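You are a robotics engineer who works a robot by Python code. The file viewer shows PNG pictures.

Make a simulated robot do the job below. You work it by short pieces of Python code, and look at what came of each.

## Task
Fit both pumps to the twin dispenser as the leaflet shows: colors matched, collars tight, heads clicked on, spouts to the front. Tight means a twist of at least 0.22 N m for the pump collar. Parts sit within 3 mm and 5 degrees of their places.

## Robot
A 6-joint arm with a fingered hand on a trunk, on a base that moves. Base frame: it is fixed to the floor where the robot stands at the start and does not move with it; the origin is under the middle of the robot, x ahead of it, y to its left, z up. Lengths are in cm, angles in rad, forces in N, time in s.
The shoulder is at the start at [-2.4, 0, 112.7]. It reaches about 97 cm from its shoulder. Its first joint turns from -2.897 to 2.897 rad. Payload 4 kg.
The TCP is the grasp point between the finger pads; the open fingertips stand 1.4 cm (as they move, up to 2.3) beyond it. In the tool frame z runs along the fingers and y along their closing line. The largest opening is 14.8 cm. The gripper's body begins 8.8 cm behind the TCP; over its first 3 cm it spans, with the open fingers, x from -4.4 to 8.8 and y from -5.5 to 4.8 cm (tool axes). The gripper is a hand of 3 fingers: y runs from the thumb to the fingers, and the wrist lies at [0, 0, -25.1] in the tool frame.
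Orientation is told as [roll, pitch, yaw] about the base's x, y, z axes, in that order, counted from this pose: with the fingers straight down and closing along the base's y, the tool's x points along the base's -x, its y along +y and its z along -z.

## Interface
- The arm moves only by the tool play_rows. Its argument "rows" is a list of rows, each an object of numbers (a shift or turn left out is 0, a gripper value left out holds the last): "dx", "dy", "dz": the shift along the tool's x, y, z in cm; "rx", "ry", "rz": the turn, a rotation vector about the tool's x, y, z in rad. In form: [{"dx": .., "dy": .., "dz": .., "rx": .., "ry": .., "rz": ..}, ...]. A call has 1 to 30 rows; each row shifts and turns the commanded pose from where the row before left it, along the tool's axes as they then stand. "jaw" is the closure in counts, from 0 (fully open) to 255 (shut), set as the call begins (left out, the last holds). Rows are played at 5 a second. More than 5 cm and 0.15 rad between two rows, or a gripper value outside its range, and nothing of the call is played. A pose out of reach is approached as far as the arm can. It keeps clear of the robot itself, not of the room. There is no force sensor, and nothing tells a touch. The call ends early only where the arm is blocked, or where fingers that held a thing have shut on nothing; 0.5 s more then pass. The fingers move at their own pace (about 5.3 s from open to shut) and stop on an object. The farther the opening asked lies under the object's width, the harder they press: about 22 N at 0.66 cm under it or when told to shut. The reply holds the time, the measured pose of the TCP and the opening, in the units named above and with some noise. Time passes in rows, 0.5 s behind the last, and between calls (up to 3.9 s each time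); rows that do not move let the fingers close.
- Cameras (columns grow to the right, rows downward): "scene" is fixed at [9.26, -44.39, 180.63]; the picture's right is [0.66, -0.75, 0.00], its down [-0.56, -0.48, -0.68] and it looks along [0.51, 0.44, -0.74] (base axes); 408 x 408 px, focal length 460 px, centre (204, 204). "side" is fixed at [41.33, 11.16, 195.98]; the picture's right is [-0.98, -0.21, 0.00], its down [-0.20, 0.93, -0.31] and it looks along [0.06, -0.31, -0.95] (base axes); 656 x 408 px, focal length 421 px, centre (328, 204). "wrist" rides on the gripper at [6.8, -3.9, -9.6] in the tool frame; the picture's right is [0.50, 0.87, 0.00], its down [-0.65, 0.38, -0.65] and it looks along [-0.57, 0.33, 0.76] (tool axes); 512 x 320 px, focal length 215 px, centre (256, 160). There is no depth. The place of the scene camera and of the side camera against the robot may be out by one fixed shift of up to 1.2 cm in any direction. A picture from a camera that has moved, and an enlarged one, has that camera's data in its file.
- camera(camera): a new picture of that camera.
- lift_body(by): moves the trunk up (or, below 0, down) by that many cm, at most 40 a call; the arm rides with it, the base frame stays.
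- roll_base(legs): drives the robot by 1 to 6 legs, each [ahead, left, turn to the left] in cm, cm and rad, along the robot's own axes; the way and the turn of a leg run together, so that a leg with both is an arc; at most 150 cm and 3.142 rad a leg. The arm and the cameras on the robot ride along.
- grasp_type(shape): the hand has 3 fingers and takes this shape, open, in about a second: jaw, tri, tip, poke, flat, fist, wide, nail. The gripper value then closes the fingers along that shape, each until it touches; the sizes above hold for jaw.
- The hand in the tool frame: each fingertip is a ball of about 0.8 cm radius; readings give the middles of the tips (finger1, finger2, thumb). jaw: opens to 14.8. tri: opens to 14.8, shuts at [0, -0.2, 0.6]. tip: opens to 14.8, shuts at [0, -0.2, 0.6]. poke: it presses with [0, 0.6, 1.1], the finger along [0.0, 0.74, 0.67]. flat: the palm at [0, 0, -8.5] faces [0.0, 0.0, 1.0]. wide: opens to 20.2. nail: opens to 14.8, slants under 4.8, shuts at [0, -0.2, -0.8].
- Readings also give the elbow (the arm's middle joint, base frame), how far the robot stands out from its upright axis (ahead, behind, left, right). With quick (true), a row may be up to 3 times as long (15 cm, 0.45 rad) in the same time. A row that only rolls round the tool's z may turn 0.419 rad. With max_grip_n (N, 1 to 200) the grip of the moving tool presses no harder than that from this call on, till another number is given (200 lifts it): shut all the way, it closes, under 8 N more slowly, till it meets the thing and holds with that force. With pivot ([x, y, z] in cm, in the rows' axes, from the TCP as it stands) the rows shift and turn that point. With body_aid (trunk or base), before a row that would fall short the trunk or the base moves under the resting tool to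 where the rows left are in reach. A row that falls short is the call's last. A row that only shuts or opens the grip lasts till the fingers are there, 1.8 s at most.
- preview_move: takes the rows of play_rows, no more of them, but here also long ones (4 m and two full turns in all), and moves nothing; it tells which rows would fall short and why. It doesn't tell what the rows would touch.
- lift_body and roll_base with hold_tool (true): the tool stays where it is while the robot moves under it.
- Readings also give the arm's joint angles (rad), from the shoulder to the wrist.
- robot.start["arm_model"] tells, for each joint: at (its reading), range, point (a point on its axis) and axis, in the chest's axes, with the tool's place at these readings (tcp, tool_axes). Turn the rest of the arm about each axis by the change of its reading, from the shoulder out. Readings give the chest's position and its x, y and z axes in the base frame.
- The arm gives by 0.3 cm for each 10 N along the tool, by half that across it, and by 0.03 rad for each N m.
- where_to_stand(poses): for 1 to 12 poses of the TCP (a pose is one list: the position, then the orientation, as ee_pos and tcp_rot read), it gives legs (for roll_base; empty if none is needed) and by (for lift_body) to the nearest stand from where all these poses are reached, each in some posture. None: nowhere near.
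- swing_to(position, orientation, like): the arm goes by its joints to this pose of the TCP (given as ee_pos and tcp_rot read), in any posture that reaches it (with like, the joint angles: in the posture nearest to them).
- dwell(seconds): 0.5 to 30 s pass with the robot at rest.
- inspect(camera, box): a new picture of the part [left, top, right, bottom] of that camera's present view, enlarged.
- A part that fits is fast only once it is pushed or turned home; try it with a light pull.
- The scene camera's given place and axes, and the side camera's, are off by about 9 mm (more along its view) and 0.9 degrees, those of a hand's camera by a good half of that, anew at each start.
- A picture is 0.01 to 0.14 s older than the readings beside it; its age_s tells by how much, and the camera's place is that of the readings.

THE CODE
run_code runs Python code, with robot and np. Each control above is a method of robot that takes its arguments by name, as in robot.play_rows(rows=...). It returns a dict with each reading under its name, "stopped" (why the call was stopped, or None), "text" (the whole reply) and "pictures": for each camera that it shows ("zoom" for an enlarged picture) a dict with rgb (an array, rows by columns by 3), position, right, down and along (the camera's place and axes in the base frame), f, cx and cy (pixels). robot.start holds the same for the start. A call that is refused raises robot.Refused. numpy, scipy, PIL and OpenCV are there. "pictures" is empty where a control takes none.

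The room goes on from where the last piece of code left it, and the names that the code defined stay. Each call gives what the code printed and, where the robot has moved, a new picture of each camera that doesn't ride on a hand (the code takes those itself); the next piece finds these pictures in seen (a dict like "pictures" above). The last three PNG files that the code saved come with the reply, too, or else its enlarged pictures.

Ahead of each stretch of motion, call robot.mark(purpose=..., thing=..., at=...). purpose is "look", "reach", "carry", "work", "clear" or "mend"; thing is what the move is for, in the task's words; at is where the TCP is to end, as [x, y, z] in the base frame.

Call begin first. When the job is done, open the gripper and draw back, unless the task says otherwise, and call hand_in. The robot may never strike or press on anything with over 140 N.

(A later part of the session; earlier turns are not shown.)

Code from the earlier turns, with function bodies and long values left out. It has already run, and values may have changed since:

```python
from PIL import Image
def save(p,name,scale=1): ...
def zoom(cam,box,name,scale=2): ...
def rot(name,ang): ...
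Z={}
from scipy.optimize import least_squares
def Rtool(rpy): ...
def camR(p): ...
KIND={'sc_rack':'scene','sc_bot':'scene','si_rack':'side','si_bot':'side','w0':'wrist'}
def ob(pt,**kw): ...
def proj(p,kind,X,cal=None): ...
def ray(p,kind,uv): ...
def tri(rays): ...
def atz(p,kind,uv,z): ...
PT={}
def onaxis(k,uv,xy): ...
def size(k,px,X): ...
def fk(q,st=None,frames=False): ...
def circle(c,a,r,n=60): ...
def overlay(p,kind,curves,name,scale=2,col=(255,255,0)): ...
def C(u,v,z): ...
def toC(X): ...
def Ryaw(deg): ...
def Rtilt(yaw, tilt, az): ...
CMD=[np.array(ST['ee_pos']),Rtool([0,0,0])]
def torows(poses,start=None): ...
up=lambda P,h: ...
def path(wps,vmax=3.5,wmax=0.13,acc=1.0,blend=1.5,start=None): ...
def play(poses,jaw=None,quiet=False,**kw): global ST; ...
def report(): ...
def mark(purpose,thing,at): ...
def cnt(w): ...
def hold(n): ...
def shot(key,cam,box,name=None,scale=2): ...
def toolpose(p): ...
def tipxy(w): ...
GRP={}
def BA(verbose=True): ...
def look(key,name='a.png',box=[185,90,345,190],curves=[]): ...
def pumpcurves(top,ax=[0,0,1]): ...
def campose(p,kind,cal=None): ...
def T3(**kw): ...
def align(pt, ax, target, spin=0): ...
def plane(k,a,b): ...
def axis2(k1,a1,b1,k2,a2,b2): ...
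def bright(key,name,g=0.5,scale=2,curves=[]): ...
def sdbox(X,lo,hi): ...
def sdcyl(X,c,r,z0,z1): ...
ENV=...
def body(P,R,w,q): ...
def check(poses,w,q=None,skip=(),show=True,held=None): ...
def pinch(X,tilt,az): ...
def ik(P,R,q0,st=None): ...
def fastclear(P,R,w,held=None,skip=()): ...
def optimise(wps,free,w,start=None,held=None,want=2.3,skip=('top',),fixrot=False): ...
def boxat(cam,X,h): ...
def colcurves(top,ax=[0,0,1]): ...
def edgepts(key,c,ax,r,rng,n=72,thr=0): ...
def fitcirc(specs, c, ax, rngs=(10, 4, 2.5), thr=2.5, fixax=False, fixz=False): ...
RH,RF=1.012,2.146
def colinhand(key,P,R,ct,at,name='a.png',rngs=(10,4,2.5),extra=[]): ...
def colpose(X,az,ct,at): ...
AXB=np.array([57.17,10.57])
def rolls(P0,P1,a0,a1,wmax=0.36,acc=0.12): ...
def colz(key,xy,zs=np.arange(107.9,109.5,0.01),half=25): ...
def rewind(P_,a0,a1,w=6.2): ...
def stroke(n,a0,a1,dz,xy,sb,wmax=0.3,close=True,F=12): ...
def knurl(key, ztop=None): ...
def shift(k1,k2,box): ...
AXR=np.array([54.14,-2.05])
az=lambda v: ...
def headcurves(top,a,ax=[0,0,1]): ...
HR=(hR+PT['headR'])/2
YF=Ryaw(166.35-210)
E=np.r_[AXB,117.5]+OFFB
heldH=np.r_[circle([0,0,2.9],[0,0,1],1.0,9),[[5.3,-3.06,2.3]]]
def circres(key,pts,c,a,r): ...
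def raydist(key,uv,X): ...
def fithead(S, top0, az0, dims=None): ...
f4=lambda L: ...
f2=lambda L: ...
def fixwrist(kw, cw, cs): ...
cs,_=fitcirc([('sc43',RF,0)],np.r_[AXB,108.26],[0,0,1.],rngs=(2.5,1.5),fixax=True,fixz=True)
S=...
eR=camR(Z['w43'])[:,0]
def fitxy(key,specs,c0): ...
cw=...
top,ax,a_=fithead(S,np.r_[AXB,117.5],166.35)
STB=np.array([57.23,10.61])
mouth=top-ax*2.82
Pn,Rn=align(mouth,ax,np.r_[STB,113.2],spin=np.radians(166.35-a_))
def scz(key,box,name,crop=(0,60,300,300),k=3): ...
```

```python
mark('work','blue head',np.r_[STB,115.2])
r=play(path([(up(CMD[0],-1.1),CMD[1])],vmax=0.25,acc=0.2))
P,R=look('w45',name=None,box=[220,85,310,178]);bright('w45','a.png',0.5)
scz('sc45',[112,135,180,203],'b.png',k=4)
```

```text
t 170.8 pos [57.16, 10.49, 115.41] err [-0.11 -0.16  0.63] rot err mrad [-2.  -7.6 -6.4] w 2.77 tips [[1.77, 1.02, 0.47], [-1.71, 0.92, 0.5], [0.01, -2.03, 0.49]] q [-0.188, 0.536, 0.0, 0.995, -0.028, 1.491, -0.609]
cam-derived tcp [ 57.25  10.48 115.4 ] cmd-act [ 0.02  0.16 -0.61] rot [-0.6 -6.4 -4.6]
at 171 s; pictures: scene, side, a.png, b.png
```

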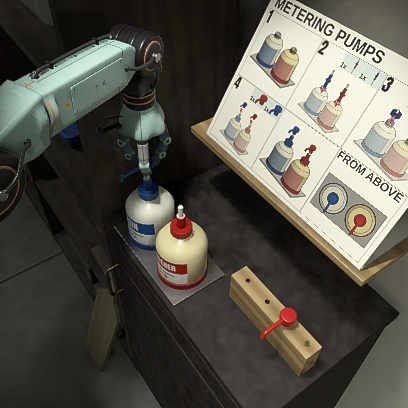

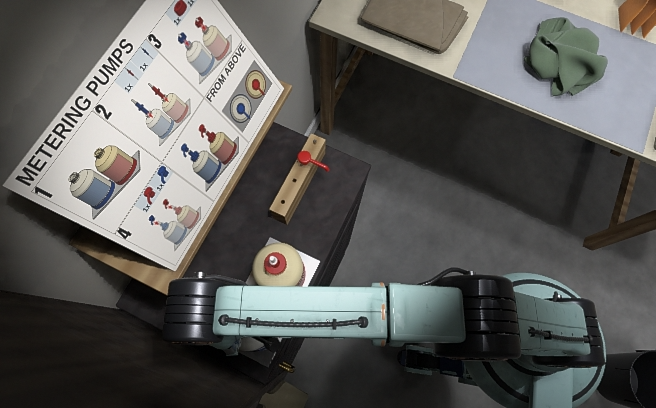

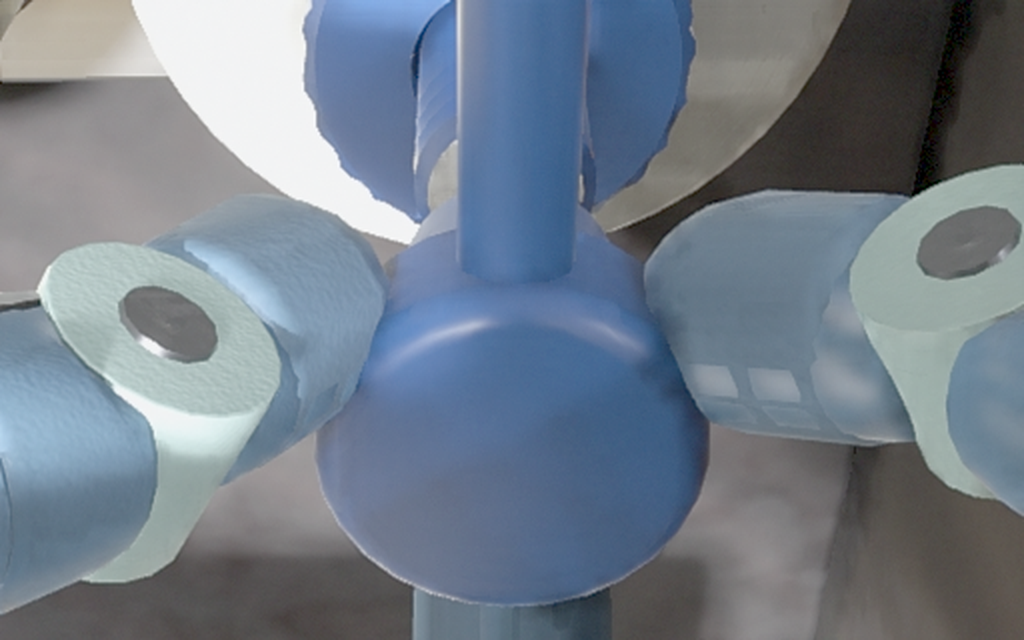

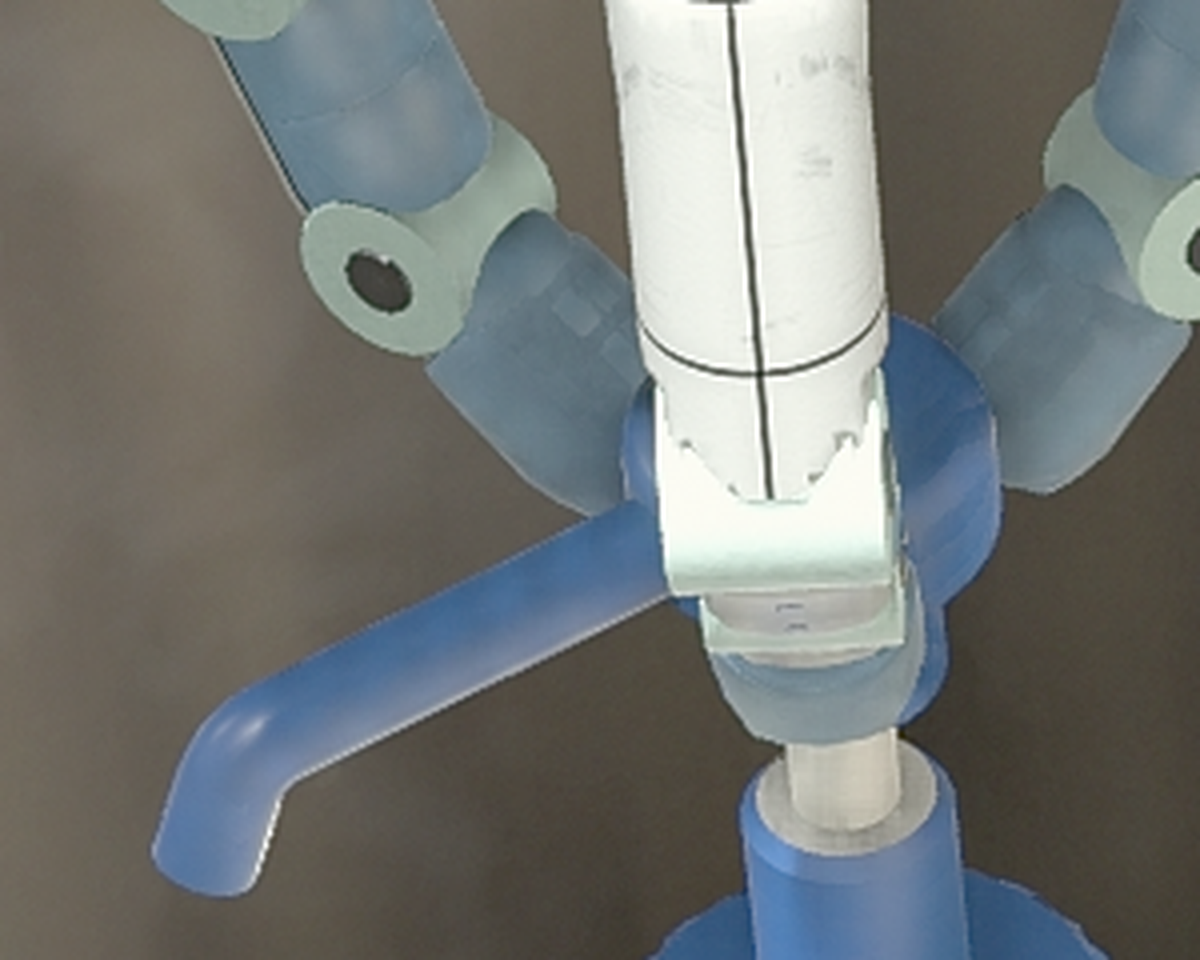

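```python
r=play(path([(up(CMD[0],-0.55),CMD[1])],vmax=0.2,acc=0.2))
P,R=look('w46',name=None,box=[220,85,310,178]);bright('w46','a.png',0.5,scale=1.5)
scz('sc46',[112,135,180,203],'b.png',k=4)
print(shift('sc44','sc45',[20,205,90,300]),shift('sc45','sc46',[20,205,90,300]))
```

```text
t 171.8 pos [57.31, 10.51, 114.95] err [ 0.04 -0.14  0.72] rot err mrad [ -1.9 -10.5  -6.4] w 2.78 tips [[1.77, 1.02, 0.47], [-1.71, 0.92, 0.5], [0.01, -2.03, 0.49]] q [-0.188, 0.532, 0.0, 1.012, -0.028, 1.473, -0.609]
cam-derived tcp [ 57.21  10.37 114.95] cmd-act [ 0.06  0.28 -0.71] rot [  0.4 -11.   -6.4]
(array([ 1.35, 13.85], dtype=float32), 0.9851527186340293) (array([1.34, 8.23], dtype=float32), 0.9847176954128389)
at 172 s; pictures: scene, side, a.png, b.png
```

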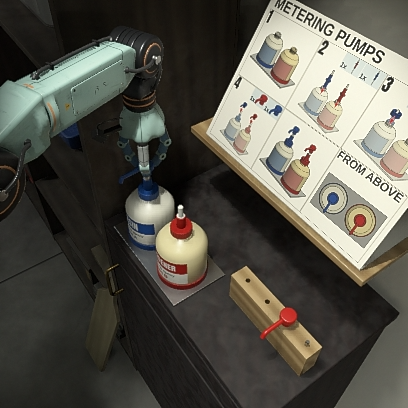

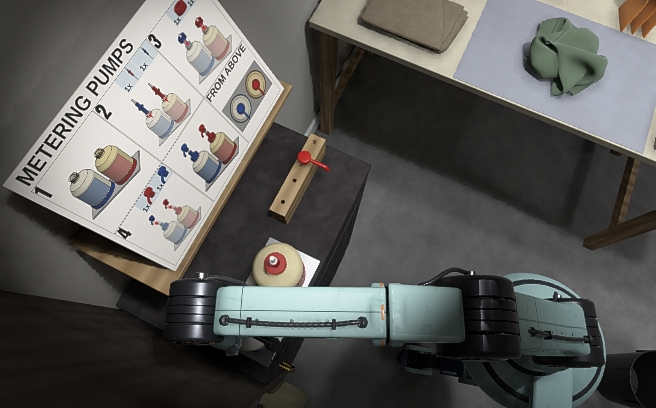

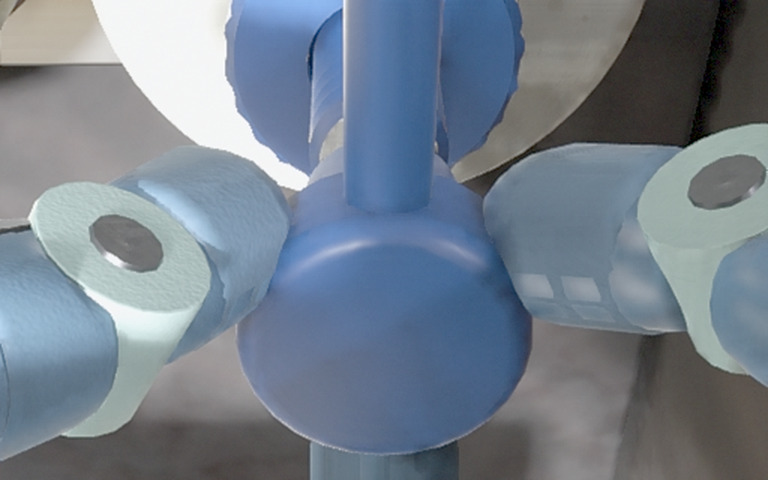

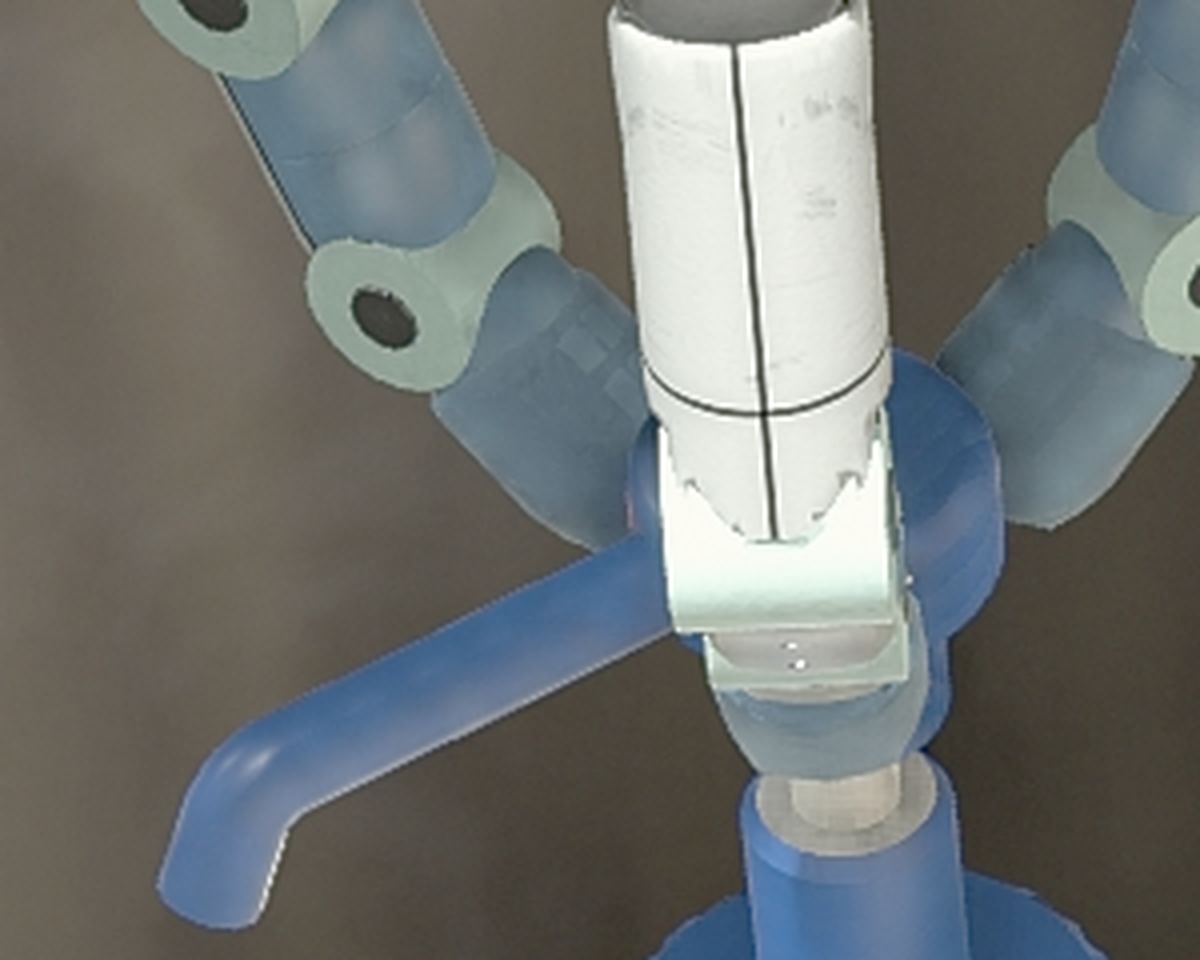

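```python
r=play(path([(up(CMD[0],-0.35),CMD[1])],vmax=0.2,acc=0.25))
P,R=look('w47',name=None,box=[220,85,310,178]);bright('w47','a.png',0.5,scale=1.5)
scz('sc47',[112,135,180,203],'b.png',k=3,crop=(0,80,300,320))
print(shift('sc46','sc47',[20,215,90,310]))
```

```text
t 172.5 pos [57.23, 10.57, 114.94] err [-0.04 -0.08  1.06] rot err mrad [  0.2 -12.5  -6.4] w 2.83 tips [[1.7, 1.05, 0.52], [-1.71, 0.92, 0.5], [0.01, -2.03, 0.49]] q [-0.188, 0.534, 0.0, 1.012, -0.028, 1.471, -0.609]
cam-derived tcp [ 57.22  10.49 115.  ] cmd-act [ 0.04  0.15 -1.11] rot [-0.5 -9.4 -7.2]
(array([-0.01, -0.01], dtype=float32), 0.9991993617235323)
at 173 s; pictures: scene, side, a.png, b.png
```

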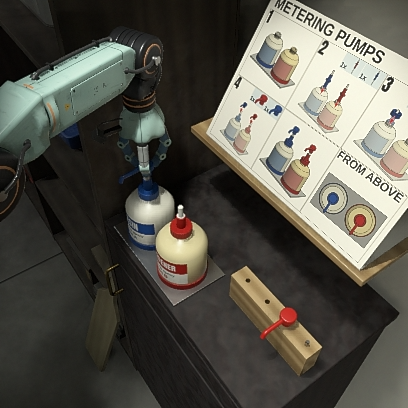

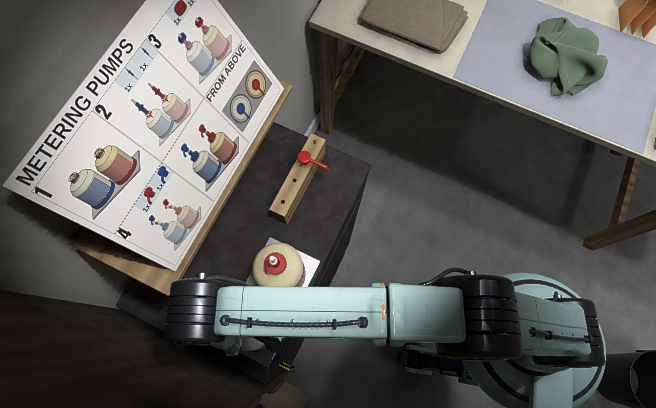

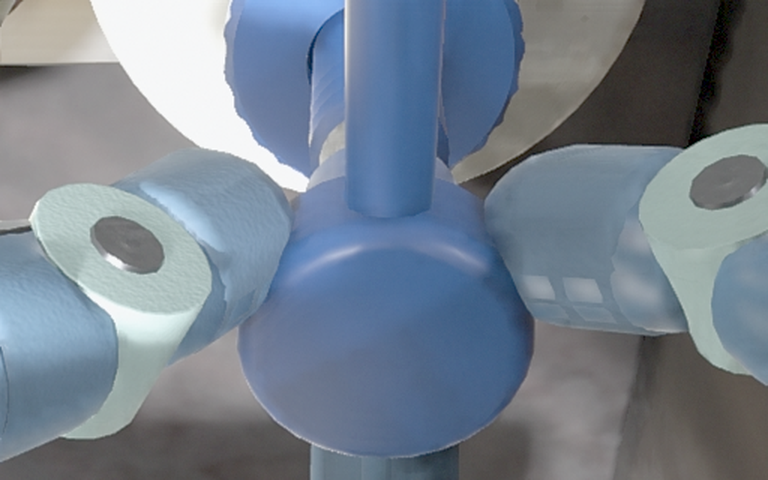

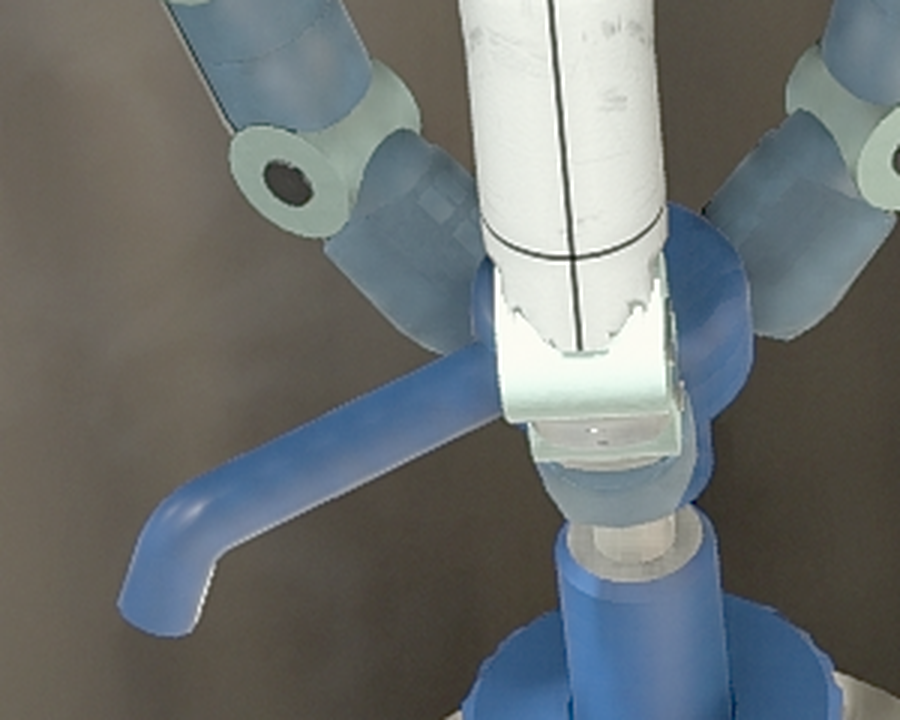

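```python
r=play(path([(up(CMD[0],1.33),CMD[1])],vmax=0.4,acc=0.25))
P,R=look('w48',name=None,box=[220,85,310,178])
scz('sc48',[112,135,180,203],'b.png',k=3,crop=(0,80,300,320))
print(shift('sc47','sc48',[20,215,90,310]))
```

```text
t 173.7 pos [57.23, 10.62, 115.1] err [-0.04 -0.03 -0.11] rot err mrad [-2.8 -4.1 -6.4] w 2.79 tips [[1.7, 1.05, 0.52], [-1.71, 0.92, 0.5], [0.01, -2.03, 0.49]] q [-0.188, 0.536, 0.0, 1.002, -0.028, 1.489, -0.611]
cam-derived tcp [ 57.21  10.44 115.07] cmd-act [0.06 0.21 0.14] rot [-1.3 -0.5 -5.2]
(array([-0.4 , -1.25], dtype=float32), 0.9862520227868491)
at 174 s; pictures: scene, side, b.png
```

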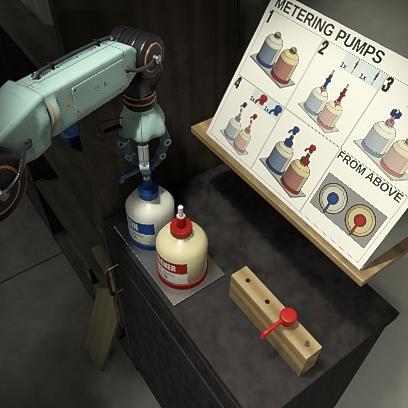

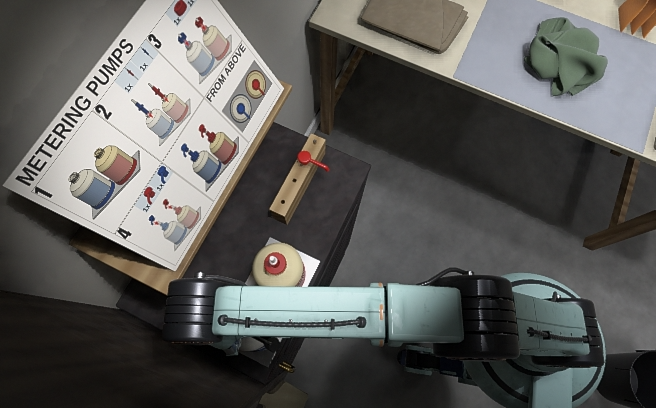

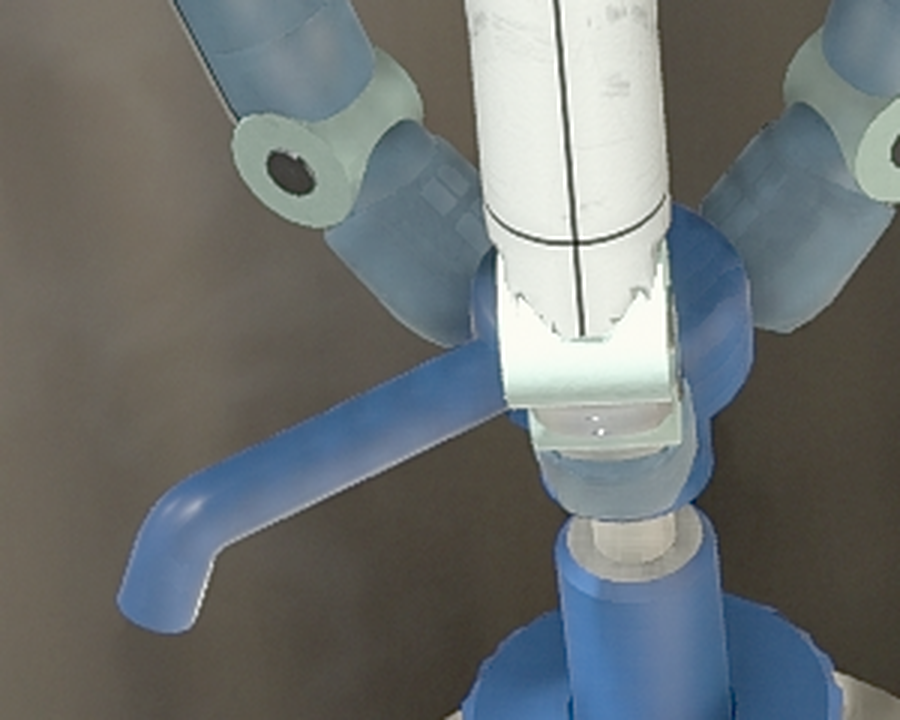

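```python
r=play([(up(CMD[0],0.18),CMD[1])])
P,R=look('w49',name=None,box=[220,85,310,178])
scz('sc49',[112,135,180,203],'b.png',k=3,crop=(0,80,300,320))
print(shift('sc48','sc49',[20,215,90,310]),shift('sc47','sc49',[234,200,262,240]))
shot('w49b','wrist',[200,0,330,100])
t_=tri([ray(Z['w49b'],'wrist',(533.5/2,88/2)),ray(Z['sc49'],'scene',(158/3,609/3+80))]);print(t_,az(t_[:2]-STB));bright('w49b','a.png',0.6,curves=[t_])
```

```text
t 174.1 pos [57.25, 10.62, 115.15] err [-0.02 -0.03 -0.24] rot err mrad [-2.1 -2.  -6.4] w 2.75 tips [[1.7, 1.05, 0.52], [-1.71, 0.92, 0.5], [0.01, -2.03, 0.49]] q [-0.188, 0.538, 0.0, 0.998, -0.028, 1.492, -0.611]
cam-derived tcp [ 57.31  10.35 115.06] cmd-act [-0.04  0.3   0.34] rot [-2.8 -0.8 -6.8]
(array([-0.02, -0.64], dtype=float32), 0.9957194833627262) (array([-0.09, -0.72], dtype=float32), 0.9984285267254642)
[ 51.19  11.85 113.57] 168.39303442168733
at 174 s; pictures: scene, side, b.png, a.png
```

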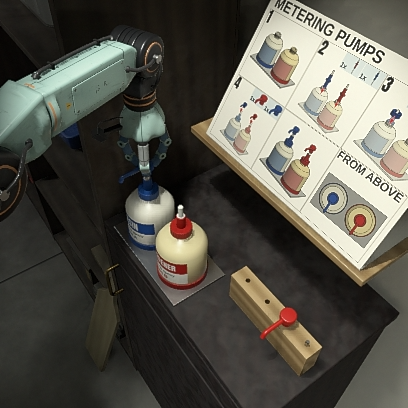

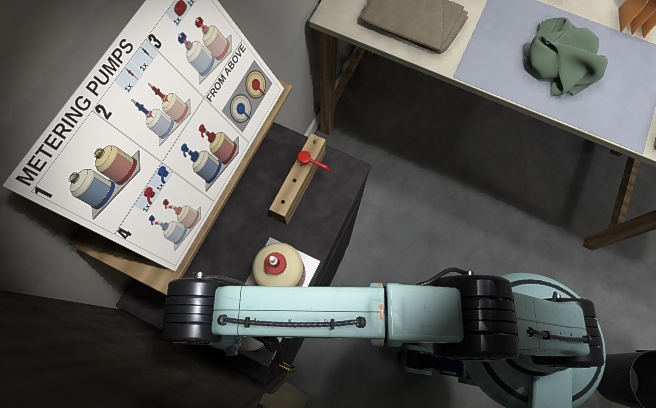

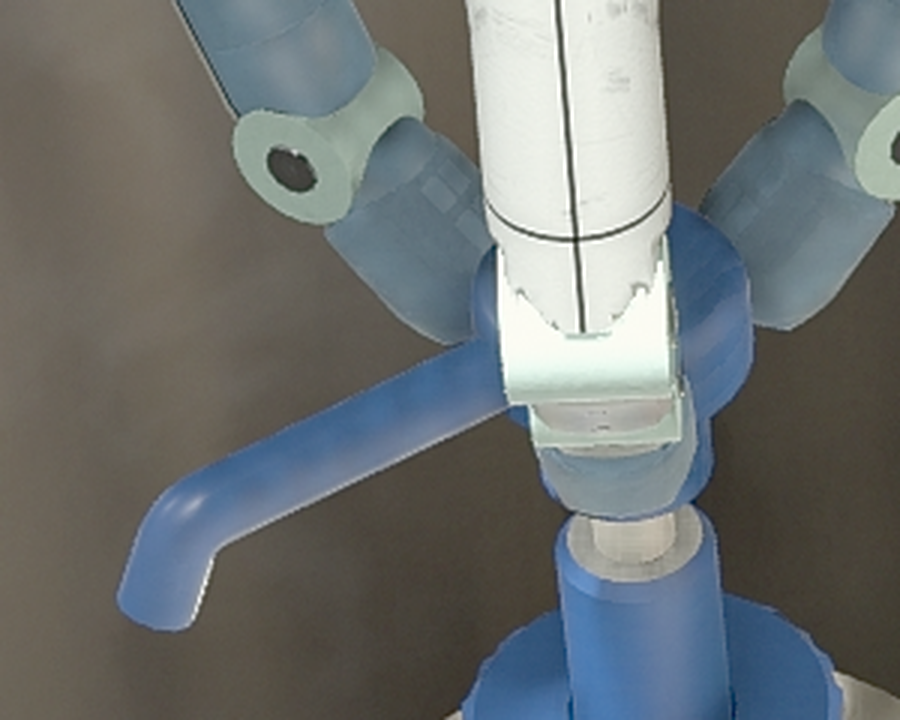

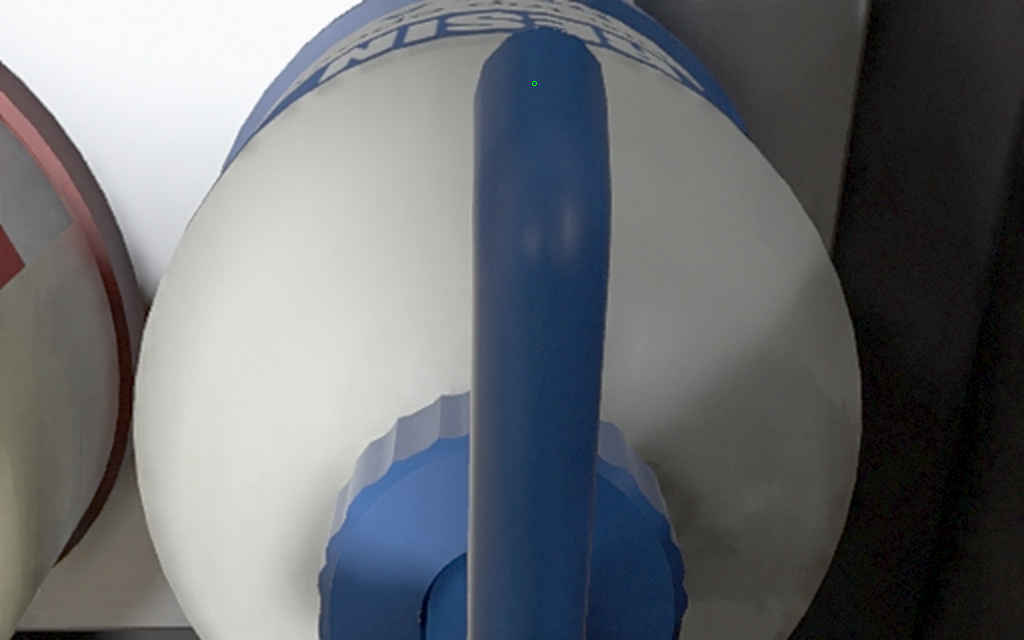

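```python
U=np.r_[CMD[0][:2],118.8]
mark('clear','blue head',U)
r=play([(up(CMD[0],-0.3),CMD[1])]*4,jaw=cnt(5.8));assert r['gripper_width']>5
Y=Ryaw(166.15-210);OFF=np.array([0.17,0.04,-0.05]);G=np.r_[HR[:2],103.38]+OFF
ENV['headB']=lambda X,c=toC(np.r_[STB,0]):np.minimum(sdcyl(X,c,1.6,112,115.25),sdbox(X,[c[0]-6.6,c[1]-.5,113],[c[0],c[1]+.5,115.2]))
wps=[(U,CMD[1]),(C(54,5,117),Y),(C(57.5,-15,107.2),Y),(up(G,2.2),Y),(G,Y)]
ps=path(wps,vmax=2.6,wmax=0.14,acc=0.55,blend=2.5);check(ps,5.8)
mark('reach','red head',G)
r=play(ps)
P,R=look('w50',box=[170,35,360,200],curves=headcurves(HR,166.15));print(HR)
shot('si50','side',[210,285,290,365]);bright('si50','b.png',0.8,scale=1.5,curves=[np.array([np.r_[STB,114.6],np.r_[STB,114.6]+C(-5.6,0,0)]),circle(np.r_[STB,115.15],[0,0,1],1.57)])
```

```text
t 175.2 pos [57.26, 10.46, 115.37] err [-0.01 -0.19  0.28] rot err mrad [-3.5 -3.4 -9.4] w 5.7 tips [[3.26, 1.82, 0.6], [-3.19, 1.87, 0.65], [-0.03, -3.71, 0.58]] q [-0.188, 0.536, 0.0, 0.997, -0.028, 1.492, -0.609]
24 {'shelf': (1.26, 'hand', 21), 'leaflet': (1.39, 'hand', 22), 'rack': (1.33, 'tip0', 23), 'pumpR': (2.1, 'tip0', 9), 'headR': (1.2, 'tip2', 22), 'pumpB': (2.5, 'tip2', 0), 'headB': (1.26, 'tip2', 0)} 
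  q [ 0.49  0.7   0.    1.08  0.06  1.25 -1.31] min [-0.19  0.39  0.    0.9  -0.03  1.25 -1.31] max [ 0.49  0.7   0.    1.23  0.06  1.59 -0.62] step [0.05 0.05 0.   0.06 0.01 0.04 0.05]
t 180.3 pos [54.36, -28.83, 103.26] err [-0.1  -0.06 -0.07] rot err mrad [ 0.7 -2.1 -6.7] w 5.71 tips [[3.26, 1.82, 0.6], [-3.19, 1.87, 0.65], [-0.03, -3.71, 0.58]] q [0.489, 0.691, 0.0, 1.087, 0.066, 1.248, -1.306]
cam-derived tcp [ 54.48 -28.91 103.39] cmd-act [-0.01  0.14 -0.06] rot [ 0.8  0.7 -4.4]
[ 54.29 -28.81 103.32]
at 180 s; pictures: scene, side, a.png, b.png
```

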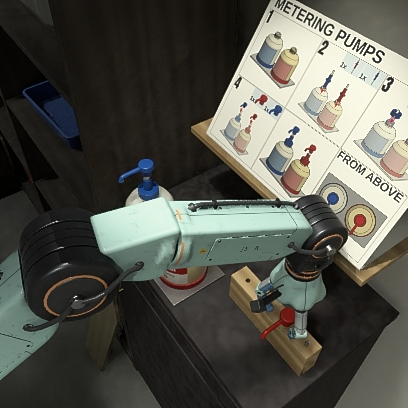

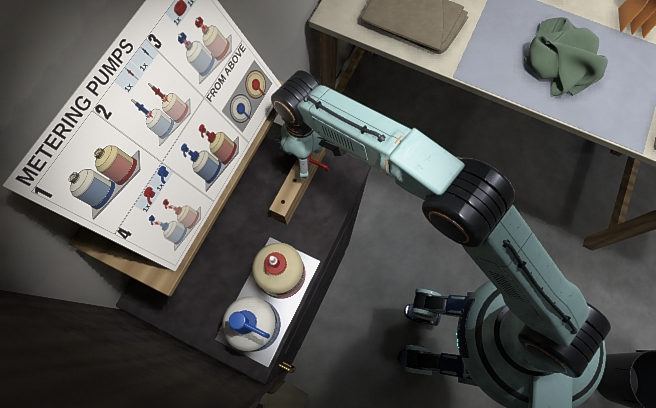

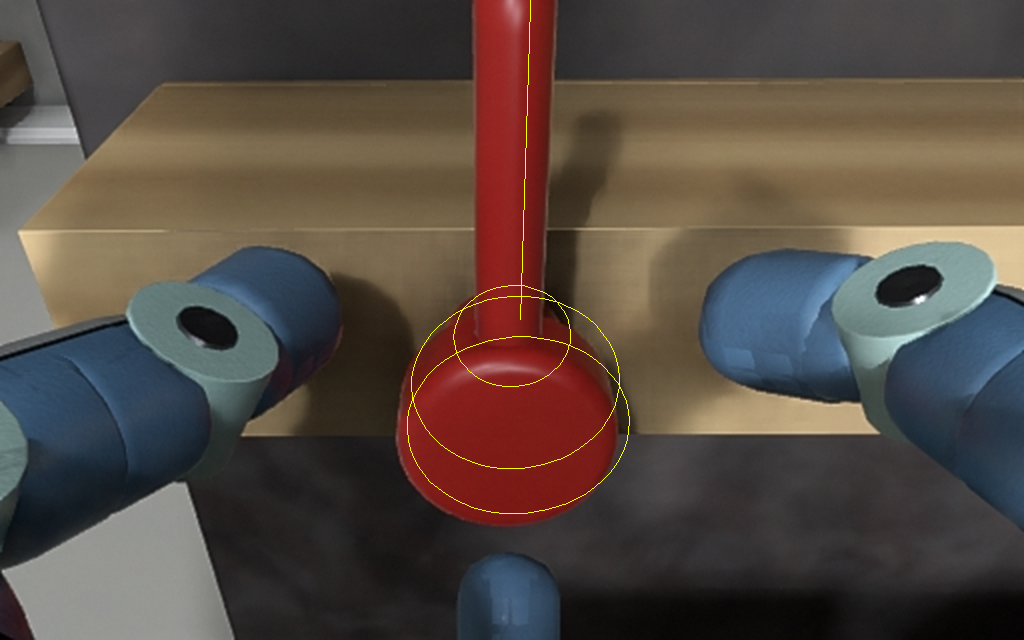

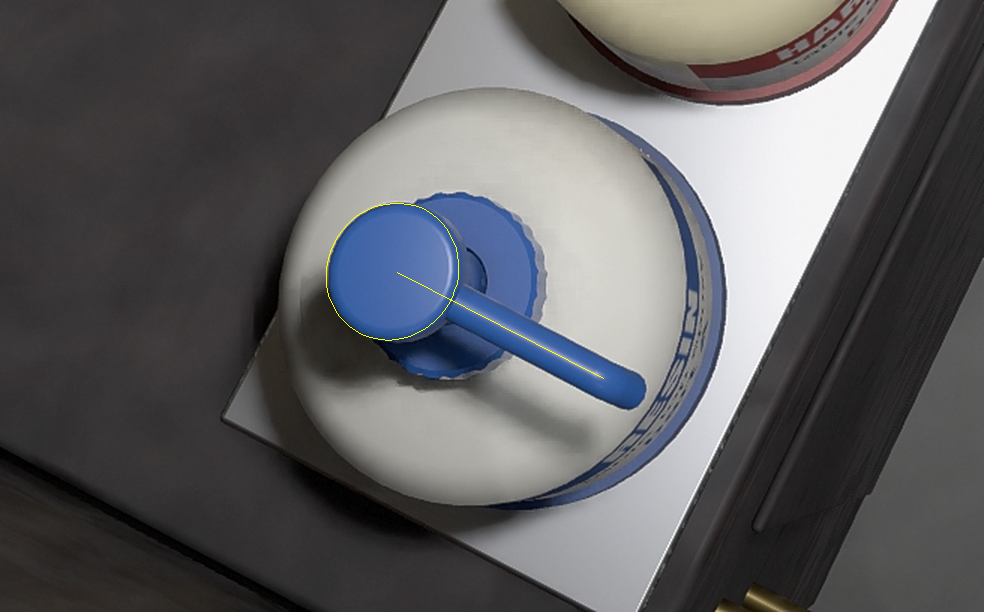

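```python
shot('si51','side',boxat('side',PT['topR'],34));sR,_=fitcirc([('si51',0.35,0)],PT['topR'],[0,0,1.],rngs=(2,1.5),fixax=True,fixz=True,thr=1)
bright('si51','c.png',1,scale=1.5,curves=[circle(sR,[0,0,1],.35)])
G=CMD[0]+[-0.01,-0.05,0]
r=play([(G,Y)]*5,jaw=255,max_grip_n=20);assert 2.5<r['gripper_width']<3.4
E=np.r_[sR[:2],117.2]+[0.03,0.06,0]
wps=[(up(G,3.0),Y),(C(55.5,-9,111),Y),(C(53.8,4,119),YF),(up(E,1.8),YF),(E,YF)]
ps=path(wps,vmax=2.4,acc=0.45,blend=2.5);check(ps,2.9,held=heldH,skip=('headR',))
mark('carry','red head',np.r_[sR[:2],115.1])
r=play(ps)
P,R=look('w52',name=None,box=[220,85,310,178]);bright('w52','a.png',0.5)
SRH=[146,171,214,239];scz('sc52',SRH,'b.png',k=4)
shot('w52b','wrist',[200,0,330,100]);bright('w52b','c.png',0.6)
```

```text
fit [ 54.12  -2.02 113.75] lean deg [-0.01  0.  ] [(51, 0.005, 0.005)]
t 182.7 pos [54.26, -29.07, 103.35] err [-0.19 -0.25  0.02] rot err mrad [-2.1 -2.2 -6.7] w 2.45 tips [[1.93, 1.1, 0.63], [-1.75, 1.02, 0.5], [0.04, -1.89, 0.62]] q [0.49, 0.693, 0.0, 1.086, 0.065, 1.248, -1.307]
Traceback (most recent call last):
  File "code85", line 5, in <module>
    r=play([(G,Y)]*5,jaw=255,max_grip_n=20);assert 2.5<r['gripper_width']<3.4
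                                                   ^^^^^^^^^^^^^^^^^^^^^^^^^^
AssertionError
at 183 s; pictures: scene, side, c.png
```

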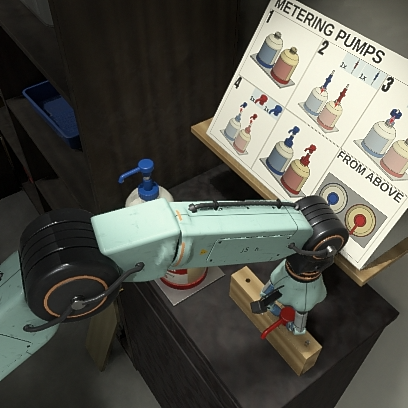

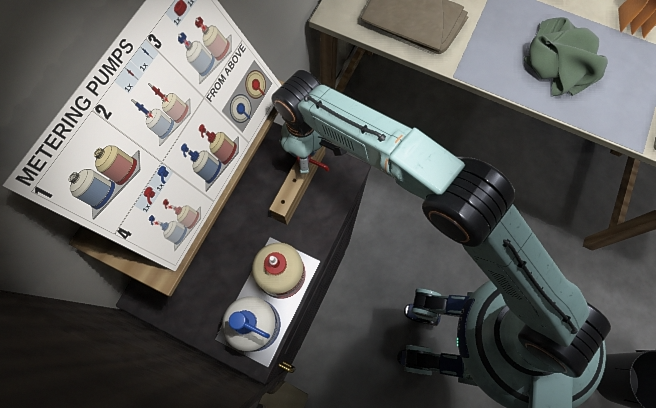

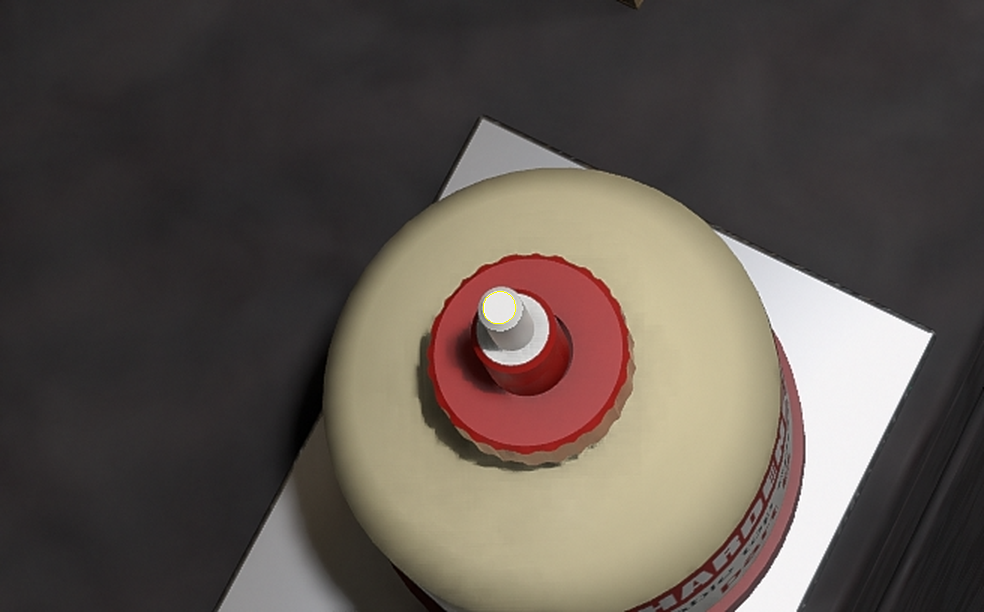

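```python
P,R=look('w51',name=None,box=[220,85,310,178]);bright('w51','a.png',0.7)
shot('sc51','scene',[252,285,322,355],'b.png',1.5);
```

```text
cam-derived tcp [ 54.34 -29.13 103.36] cmd-act [ 0.11  0.31 -0.03] rot [-0.2  0.8 -7. ]
at 183 s; pictures: a.png, b.png
```

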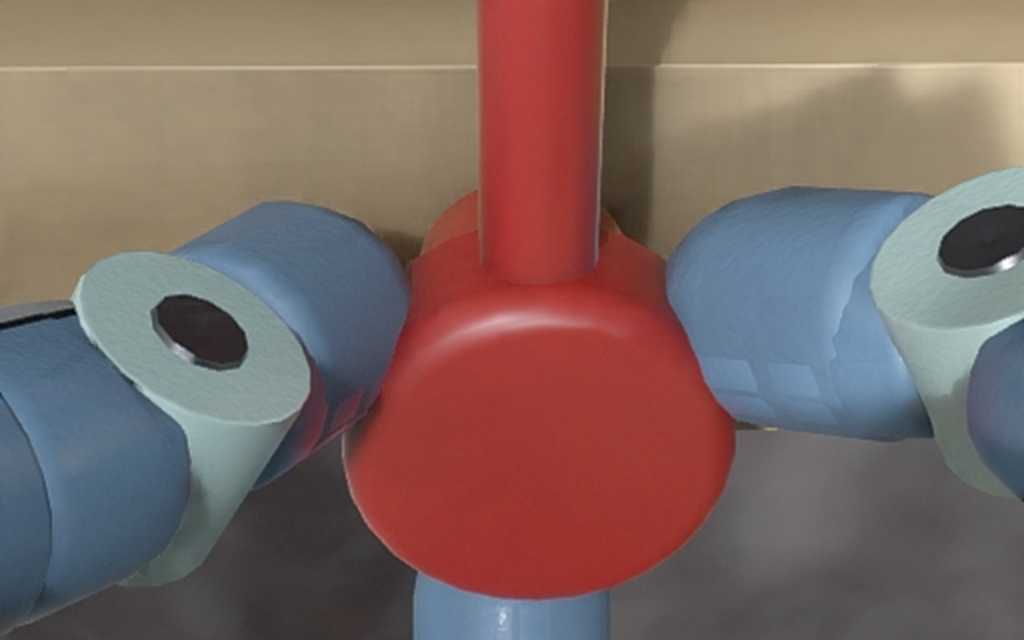

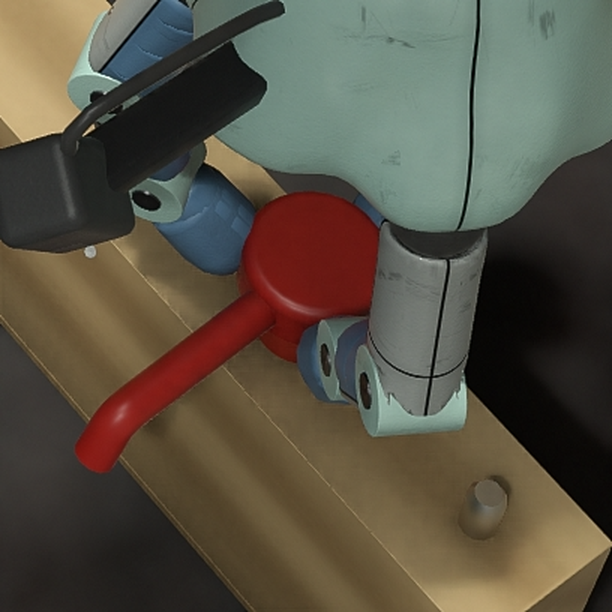

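```python
E=np.r_[sR[:2],117.2]+[0.01,-0.02,0]
wps=[(up(G,3.0),Y),(C(55.5,-9,111),Y),(C(53.8,4,119),YF),(up(E,1.8),YF),(E,YF)]
ps=path(wps,vmax=2.4,acc=0.45,blend=2.5);check(ps,2.9,held=heldH,skip=('headR',))
mark('carry','red head',np.r_[sR[:2],115.1])
r=play(ps)
P,R=look('w52',name=None,box=[220,85,310,178]);bright('w52','a.png',0.5)
SRH=[146,171,214,239];scz('sc52',SRH,'b.png',k=4)
shot('w52b','wrist',[200,0,330,100]);bright('w52b','c.png',0.6)
```

```text
20 {'shelf': (0.83, 'hand', 2), 'leaflet': (1.37, 'hand', 3), 'rack': (0.14, 'held', 0), 'pumpR': (0.69, 'held', 19)} 
  q [ 0.04  0.39  0.    1.19  0.    1.43 -0.85] min [ 0.04  0.38  0.    1.04  0.    1.26 -1.31] max [ 0.49  0.69  0.    1.24  0.06  1.48 -0.85] step [0.04 0.05 0.   0.06 0.01 0.03 0.04]
t 187.0 pos [54.07, -2.18, 117.29] err [-0.06 -0.14  0.09] rot err mrad [-4.2 -1.5 -1.2] w 2.43 tips [[1.93, 1.1, 0.63], [-1.75, 1.02, 0.5], [0.04, -1.89, 0.62]] q [0.042, 0.382, 0.0, 1.197, 0.002, 1.431, -0.848]
cam-derived tcp [ 54.18  -2.39 117.23] cmd-act [-0.04  0.35 -0.03] rot [-3.9  1.1 -1.2]
at 187 s; pictures: scene, side, a.png, b.png, c.png
```

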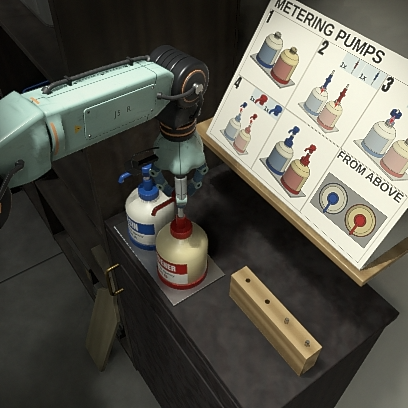

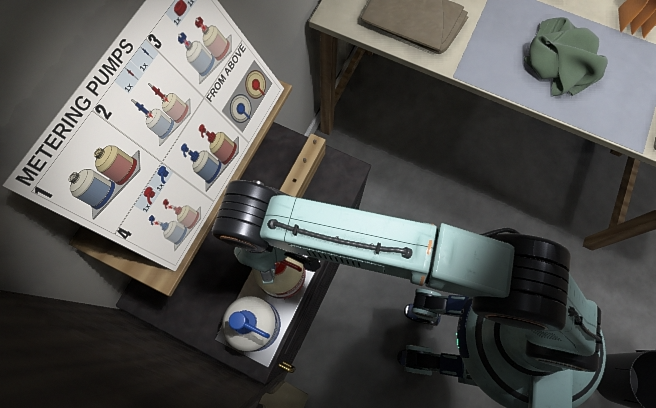

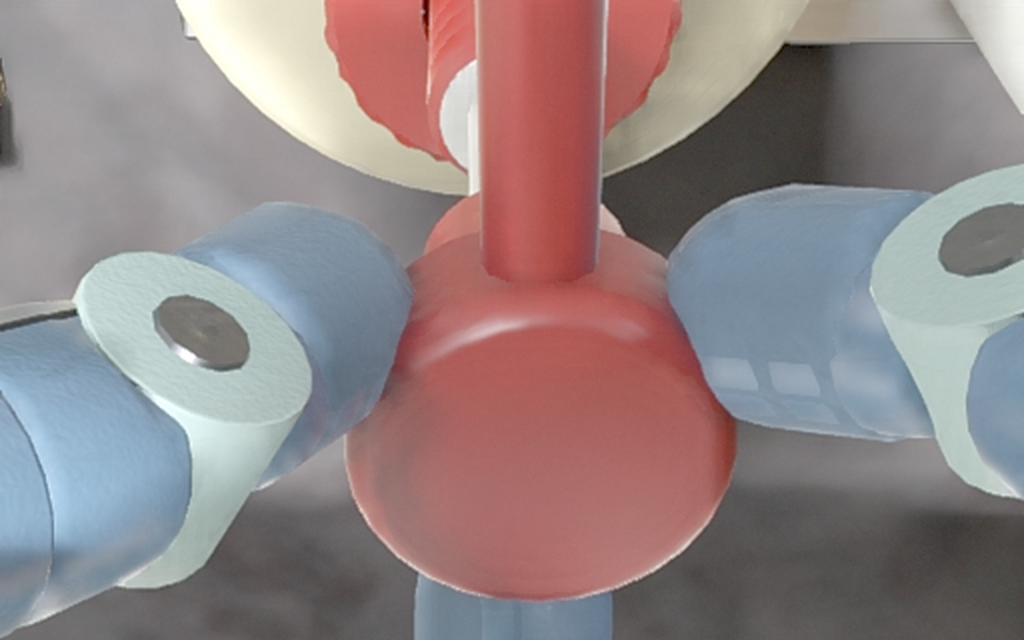

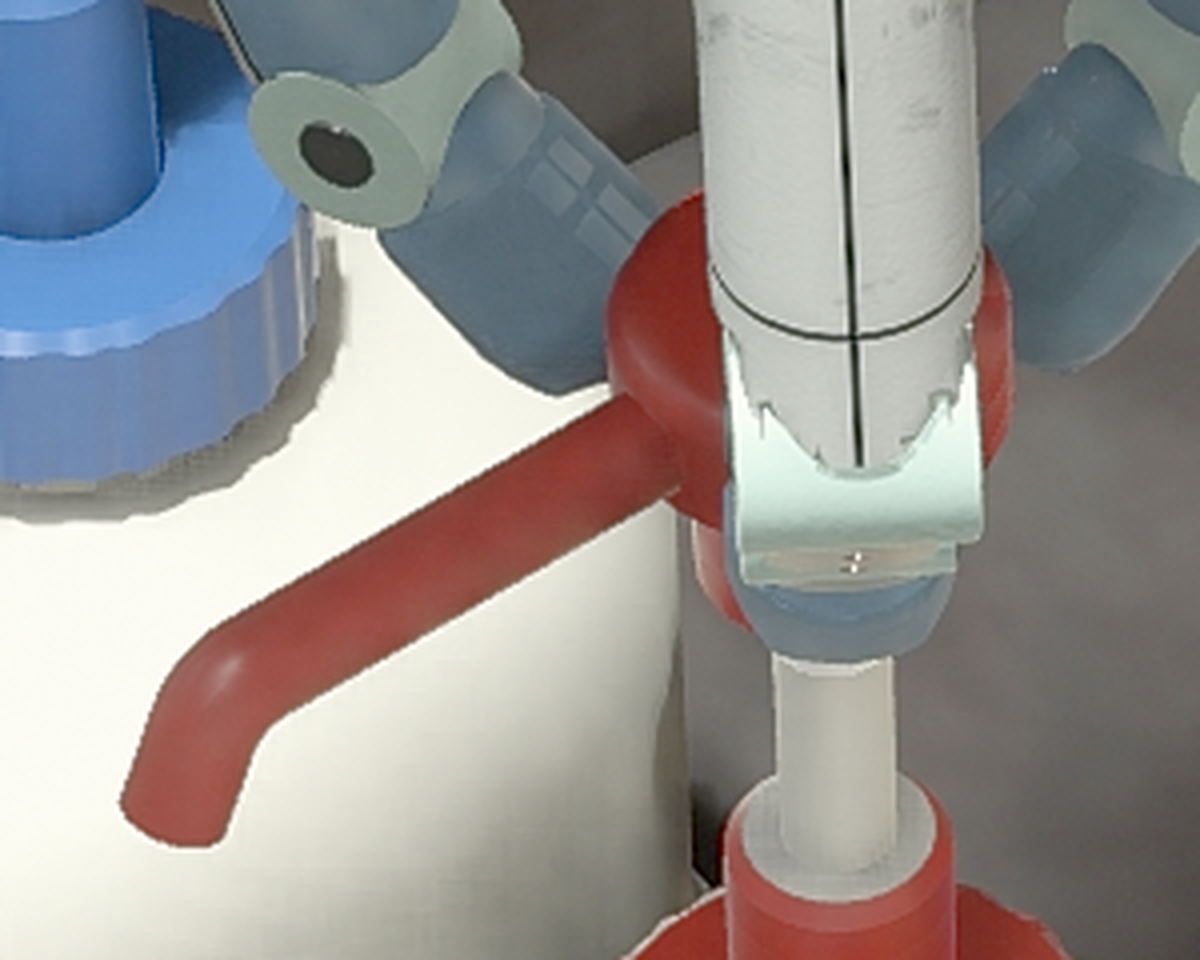

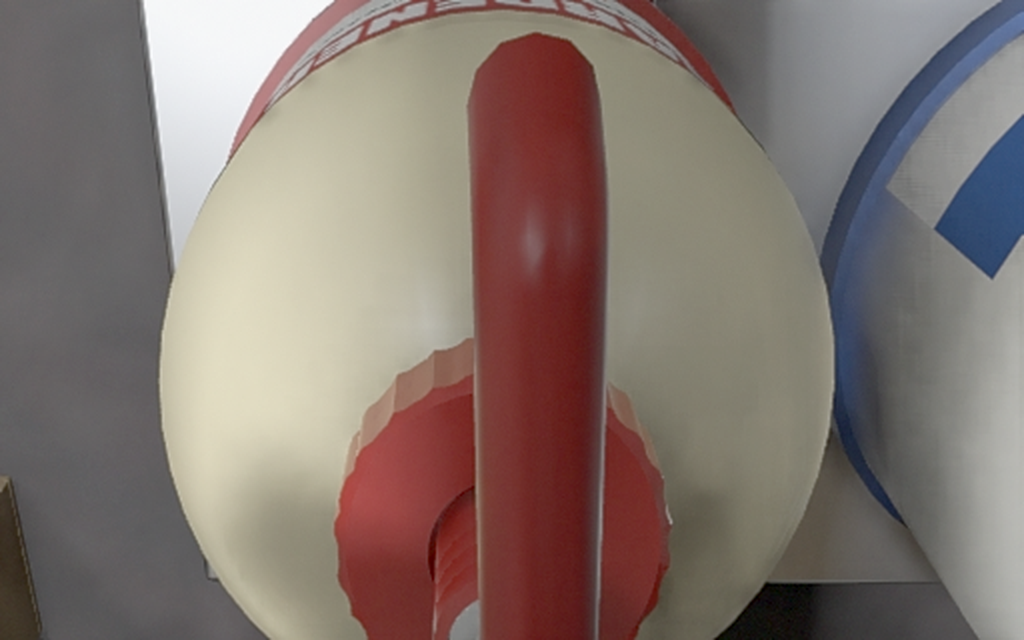

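```python
cs,_=fitcirc([('si51',RF,0)],np.r_[AXR,108.26],[0,0,1.],rngs=(2,1.5),fixax=True,fixz=True)
cs2,_=fitcirc([('sc52',RF,0)],np.r_[AXR,108.26],[0,0,1.],rngs=(2.5,1.5),fixax=True,fixz=True)
cw=fitxy('w52b',[(f2([(474,488),(452,502),(436,525),(429,558)]),RH),(f2([(472,388),(435,401),(400,425),(365,472),(612,430),(645,478)]),RF)],cs)
bright('w52b','a.png',0.6,scale=1.5,curves=[circle(cw,[0,0,1],RF),circle(cw,[0,0,1],RH)])
fixwrist('w52b',cw,cs2)
S={'sl':[('sc52',f4([(696,560),(708,592),(728,616),(750,630)])),('w52',f2([(426,250),(446,214),(477,193),(604,207),(622,233)]))],
 'up':[('sc52',f4([(608,325),(625,268),(660,222),(700,193),(990,252),(1009,310)])),('w52',f2([(346,440),(358,498),(398,555),(468,592),(540,601),(608,592),(677,555),(724,494),(736,440)]))],
 'lo':[('sc52',f4([(1010,410),(990,462),(690,517),(720,529)])),('w52',f2([(422,257),(452,240),(478,232),(606,231),(645,250)]))],
 'bend':[('sc52',f4([(219,690)])[0])],'tip':[('sc52',f4([(175,815)])[0]),('w52b',(535/2,97/2))]}
top,ax,a_=fithead(S,np.r_[AXR,117.3],166.35)
print('stem',sR,atz(Z['sc52'],'scene',f4([(839.5,829)])[0],111.3))
eR=camR(Z['w52'])[:,0];eS=camR(Z['sc52'])[:,0];mouth=top-ax*2.82
print('wrist lateral stem-mouth',(atz(Z['w52'],'wrist',(468/2,190/2),112.8)@eR+.5)-mouth@eR,'scene lateral',(atz(Z['sc52'],'scene',f4([(833,660)])[0],113.3)-mouth)@eS)
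```

```text
fit [ 54.09  -2.04 108.26] lean deg [-0.05  0.05] [(72, 0.007, 0.008)]
fit [ 54.14  -2.03 108.26] lean deg [0.01 0.13] [(56, -0.0, 0.005)]
xy [54.14 -2.31] rms 0.027
wrist shift [ 0.    0.28 -0.  ]
head top [ 54.11  -1.9  117.36] lean [-1.11  0.48] az 168.3 mouth [ 54.16  -1.92 114.52] dims [1.01 2.85 1.56 0.07 1.58 1.04] rms 0.013
stem [ 54.12  -2.02 113.75] [ 54.09  -2.09 111.3 ]
wrist lateral stem-mouth -0.04626531767044284 scene lateral 0.06168433861947987
at 187 s; pictures: a.png
```

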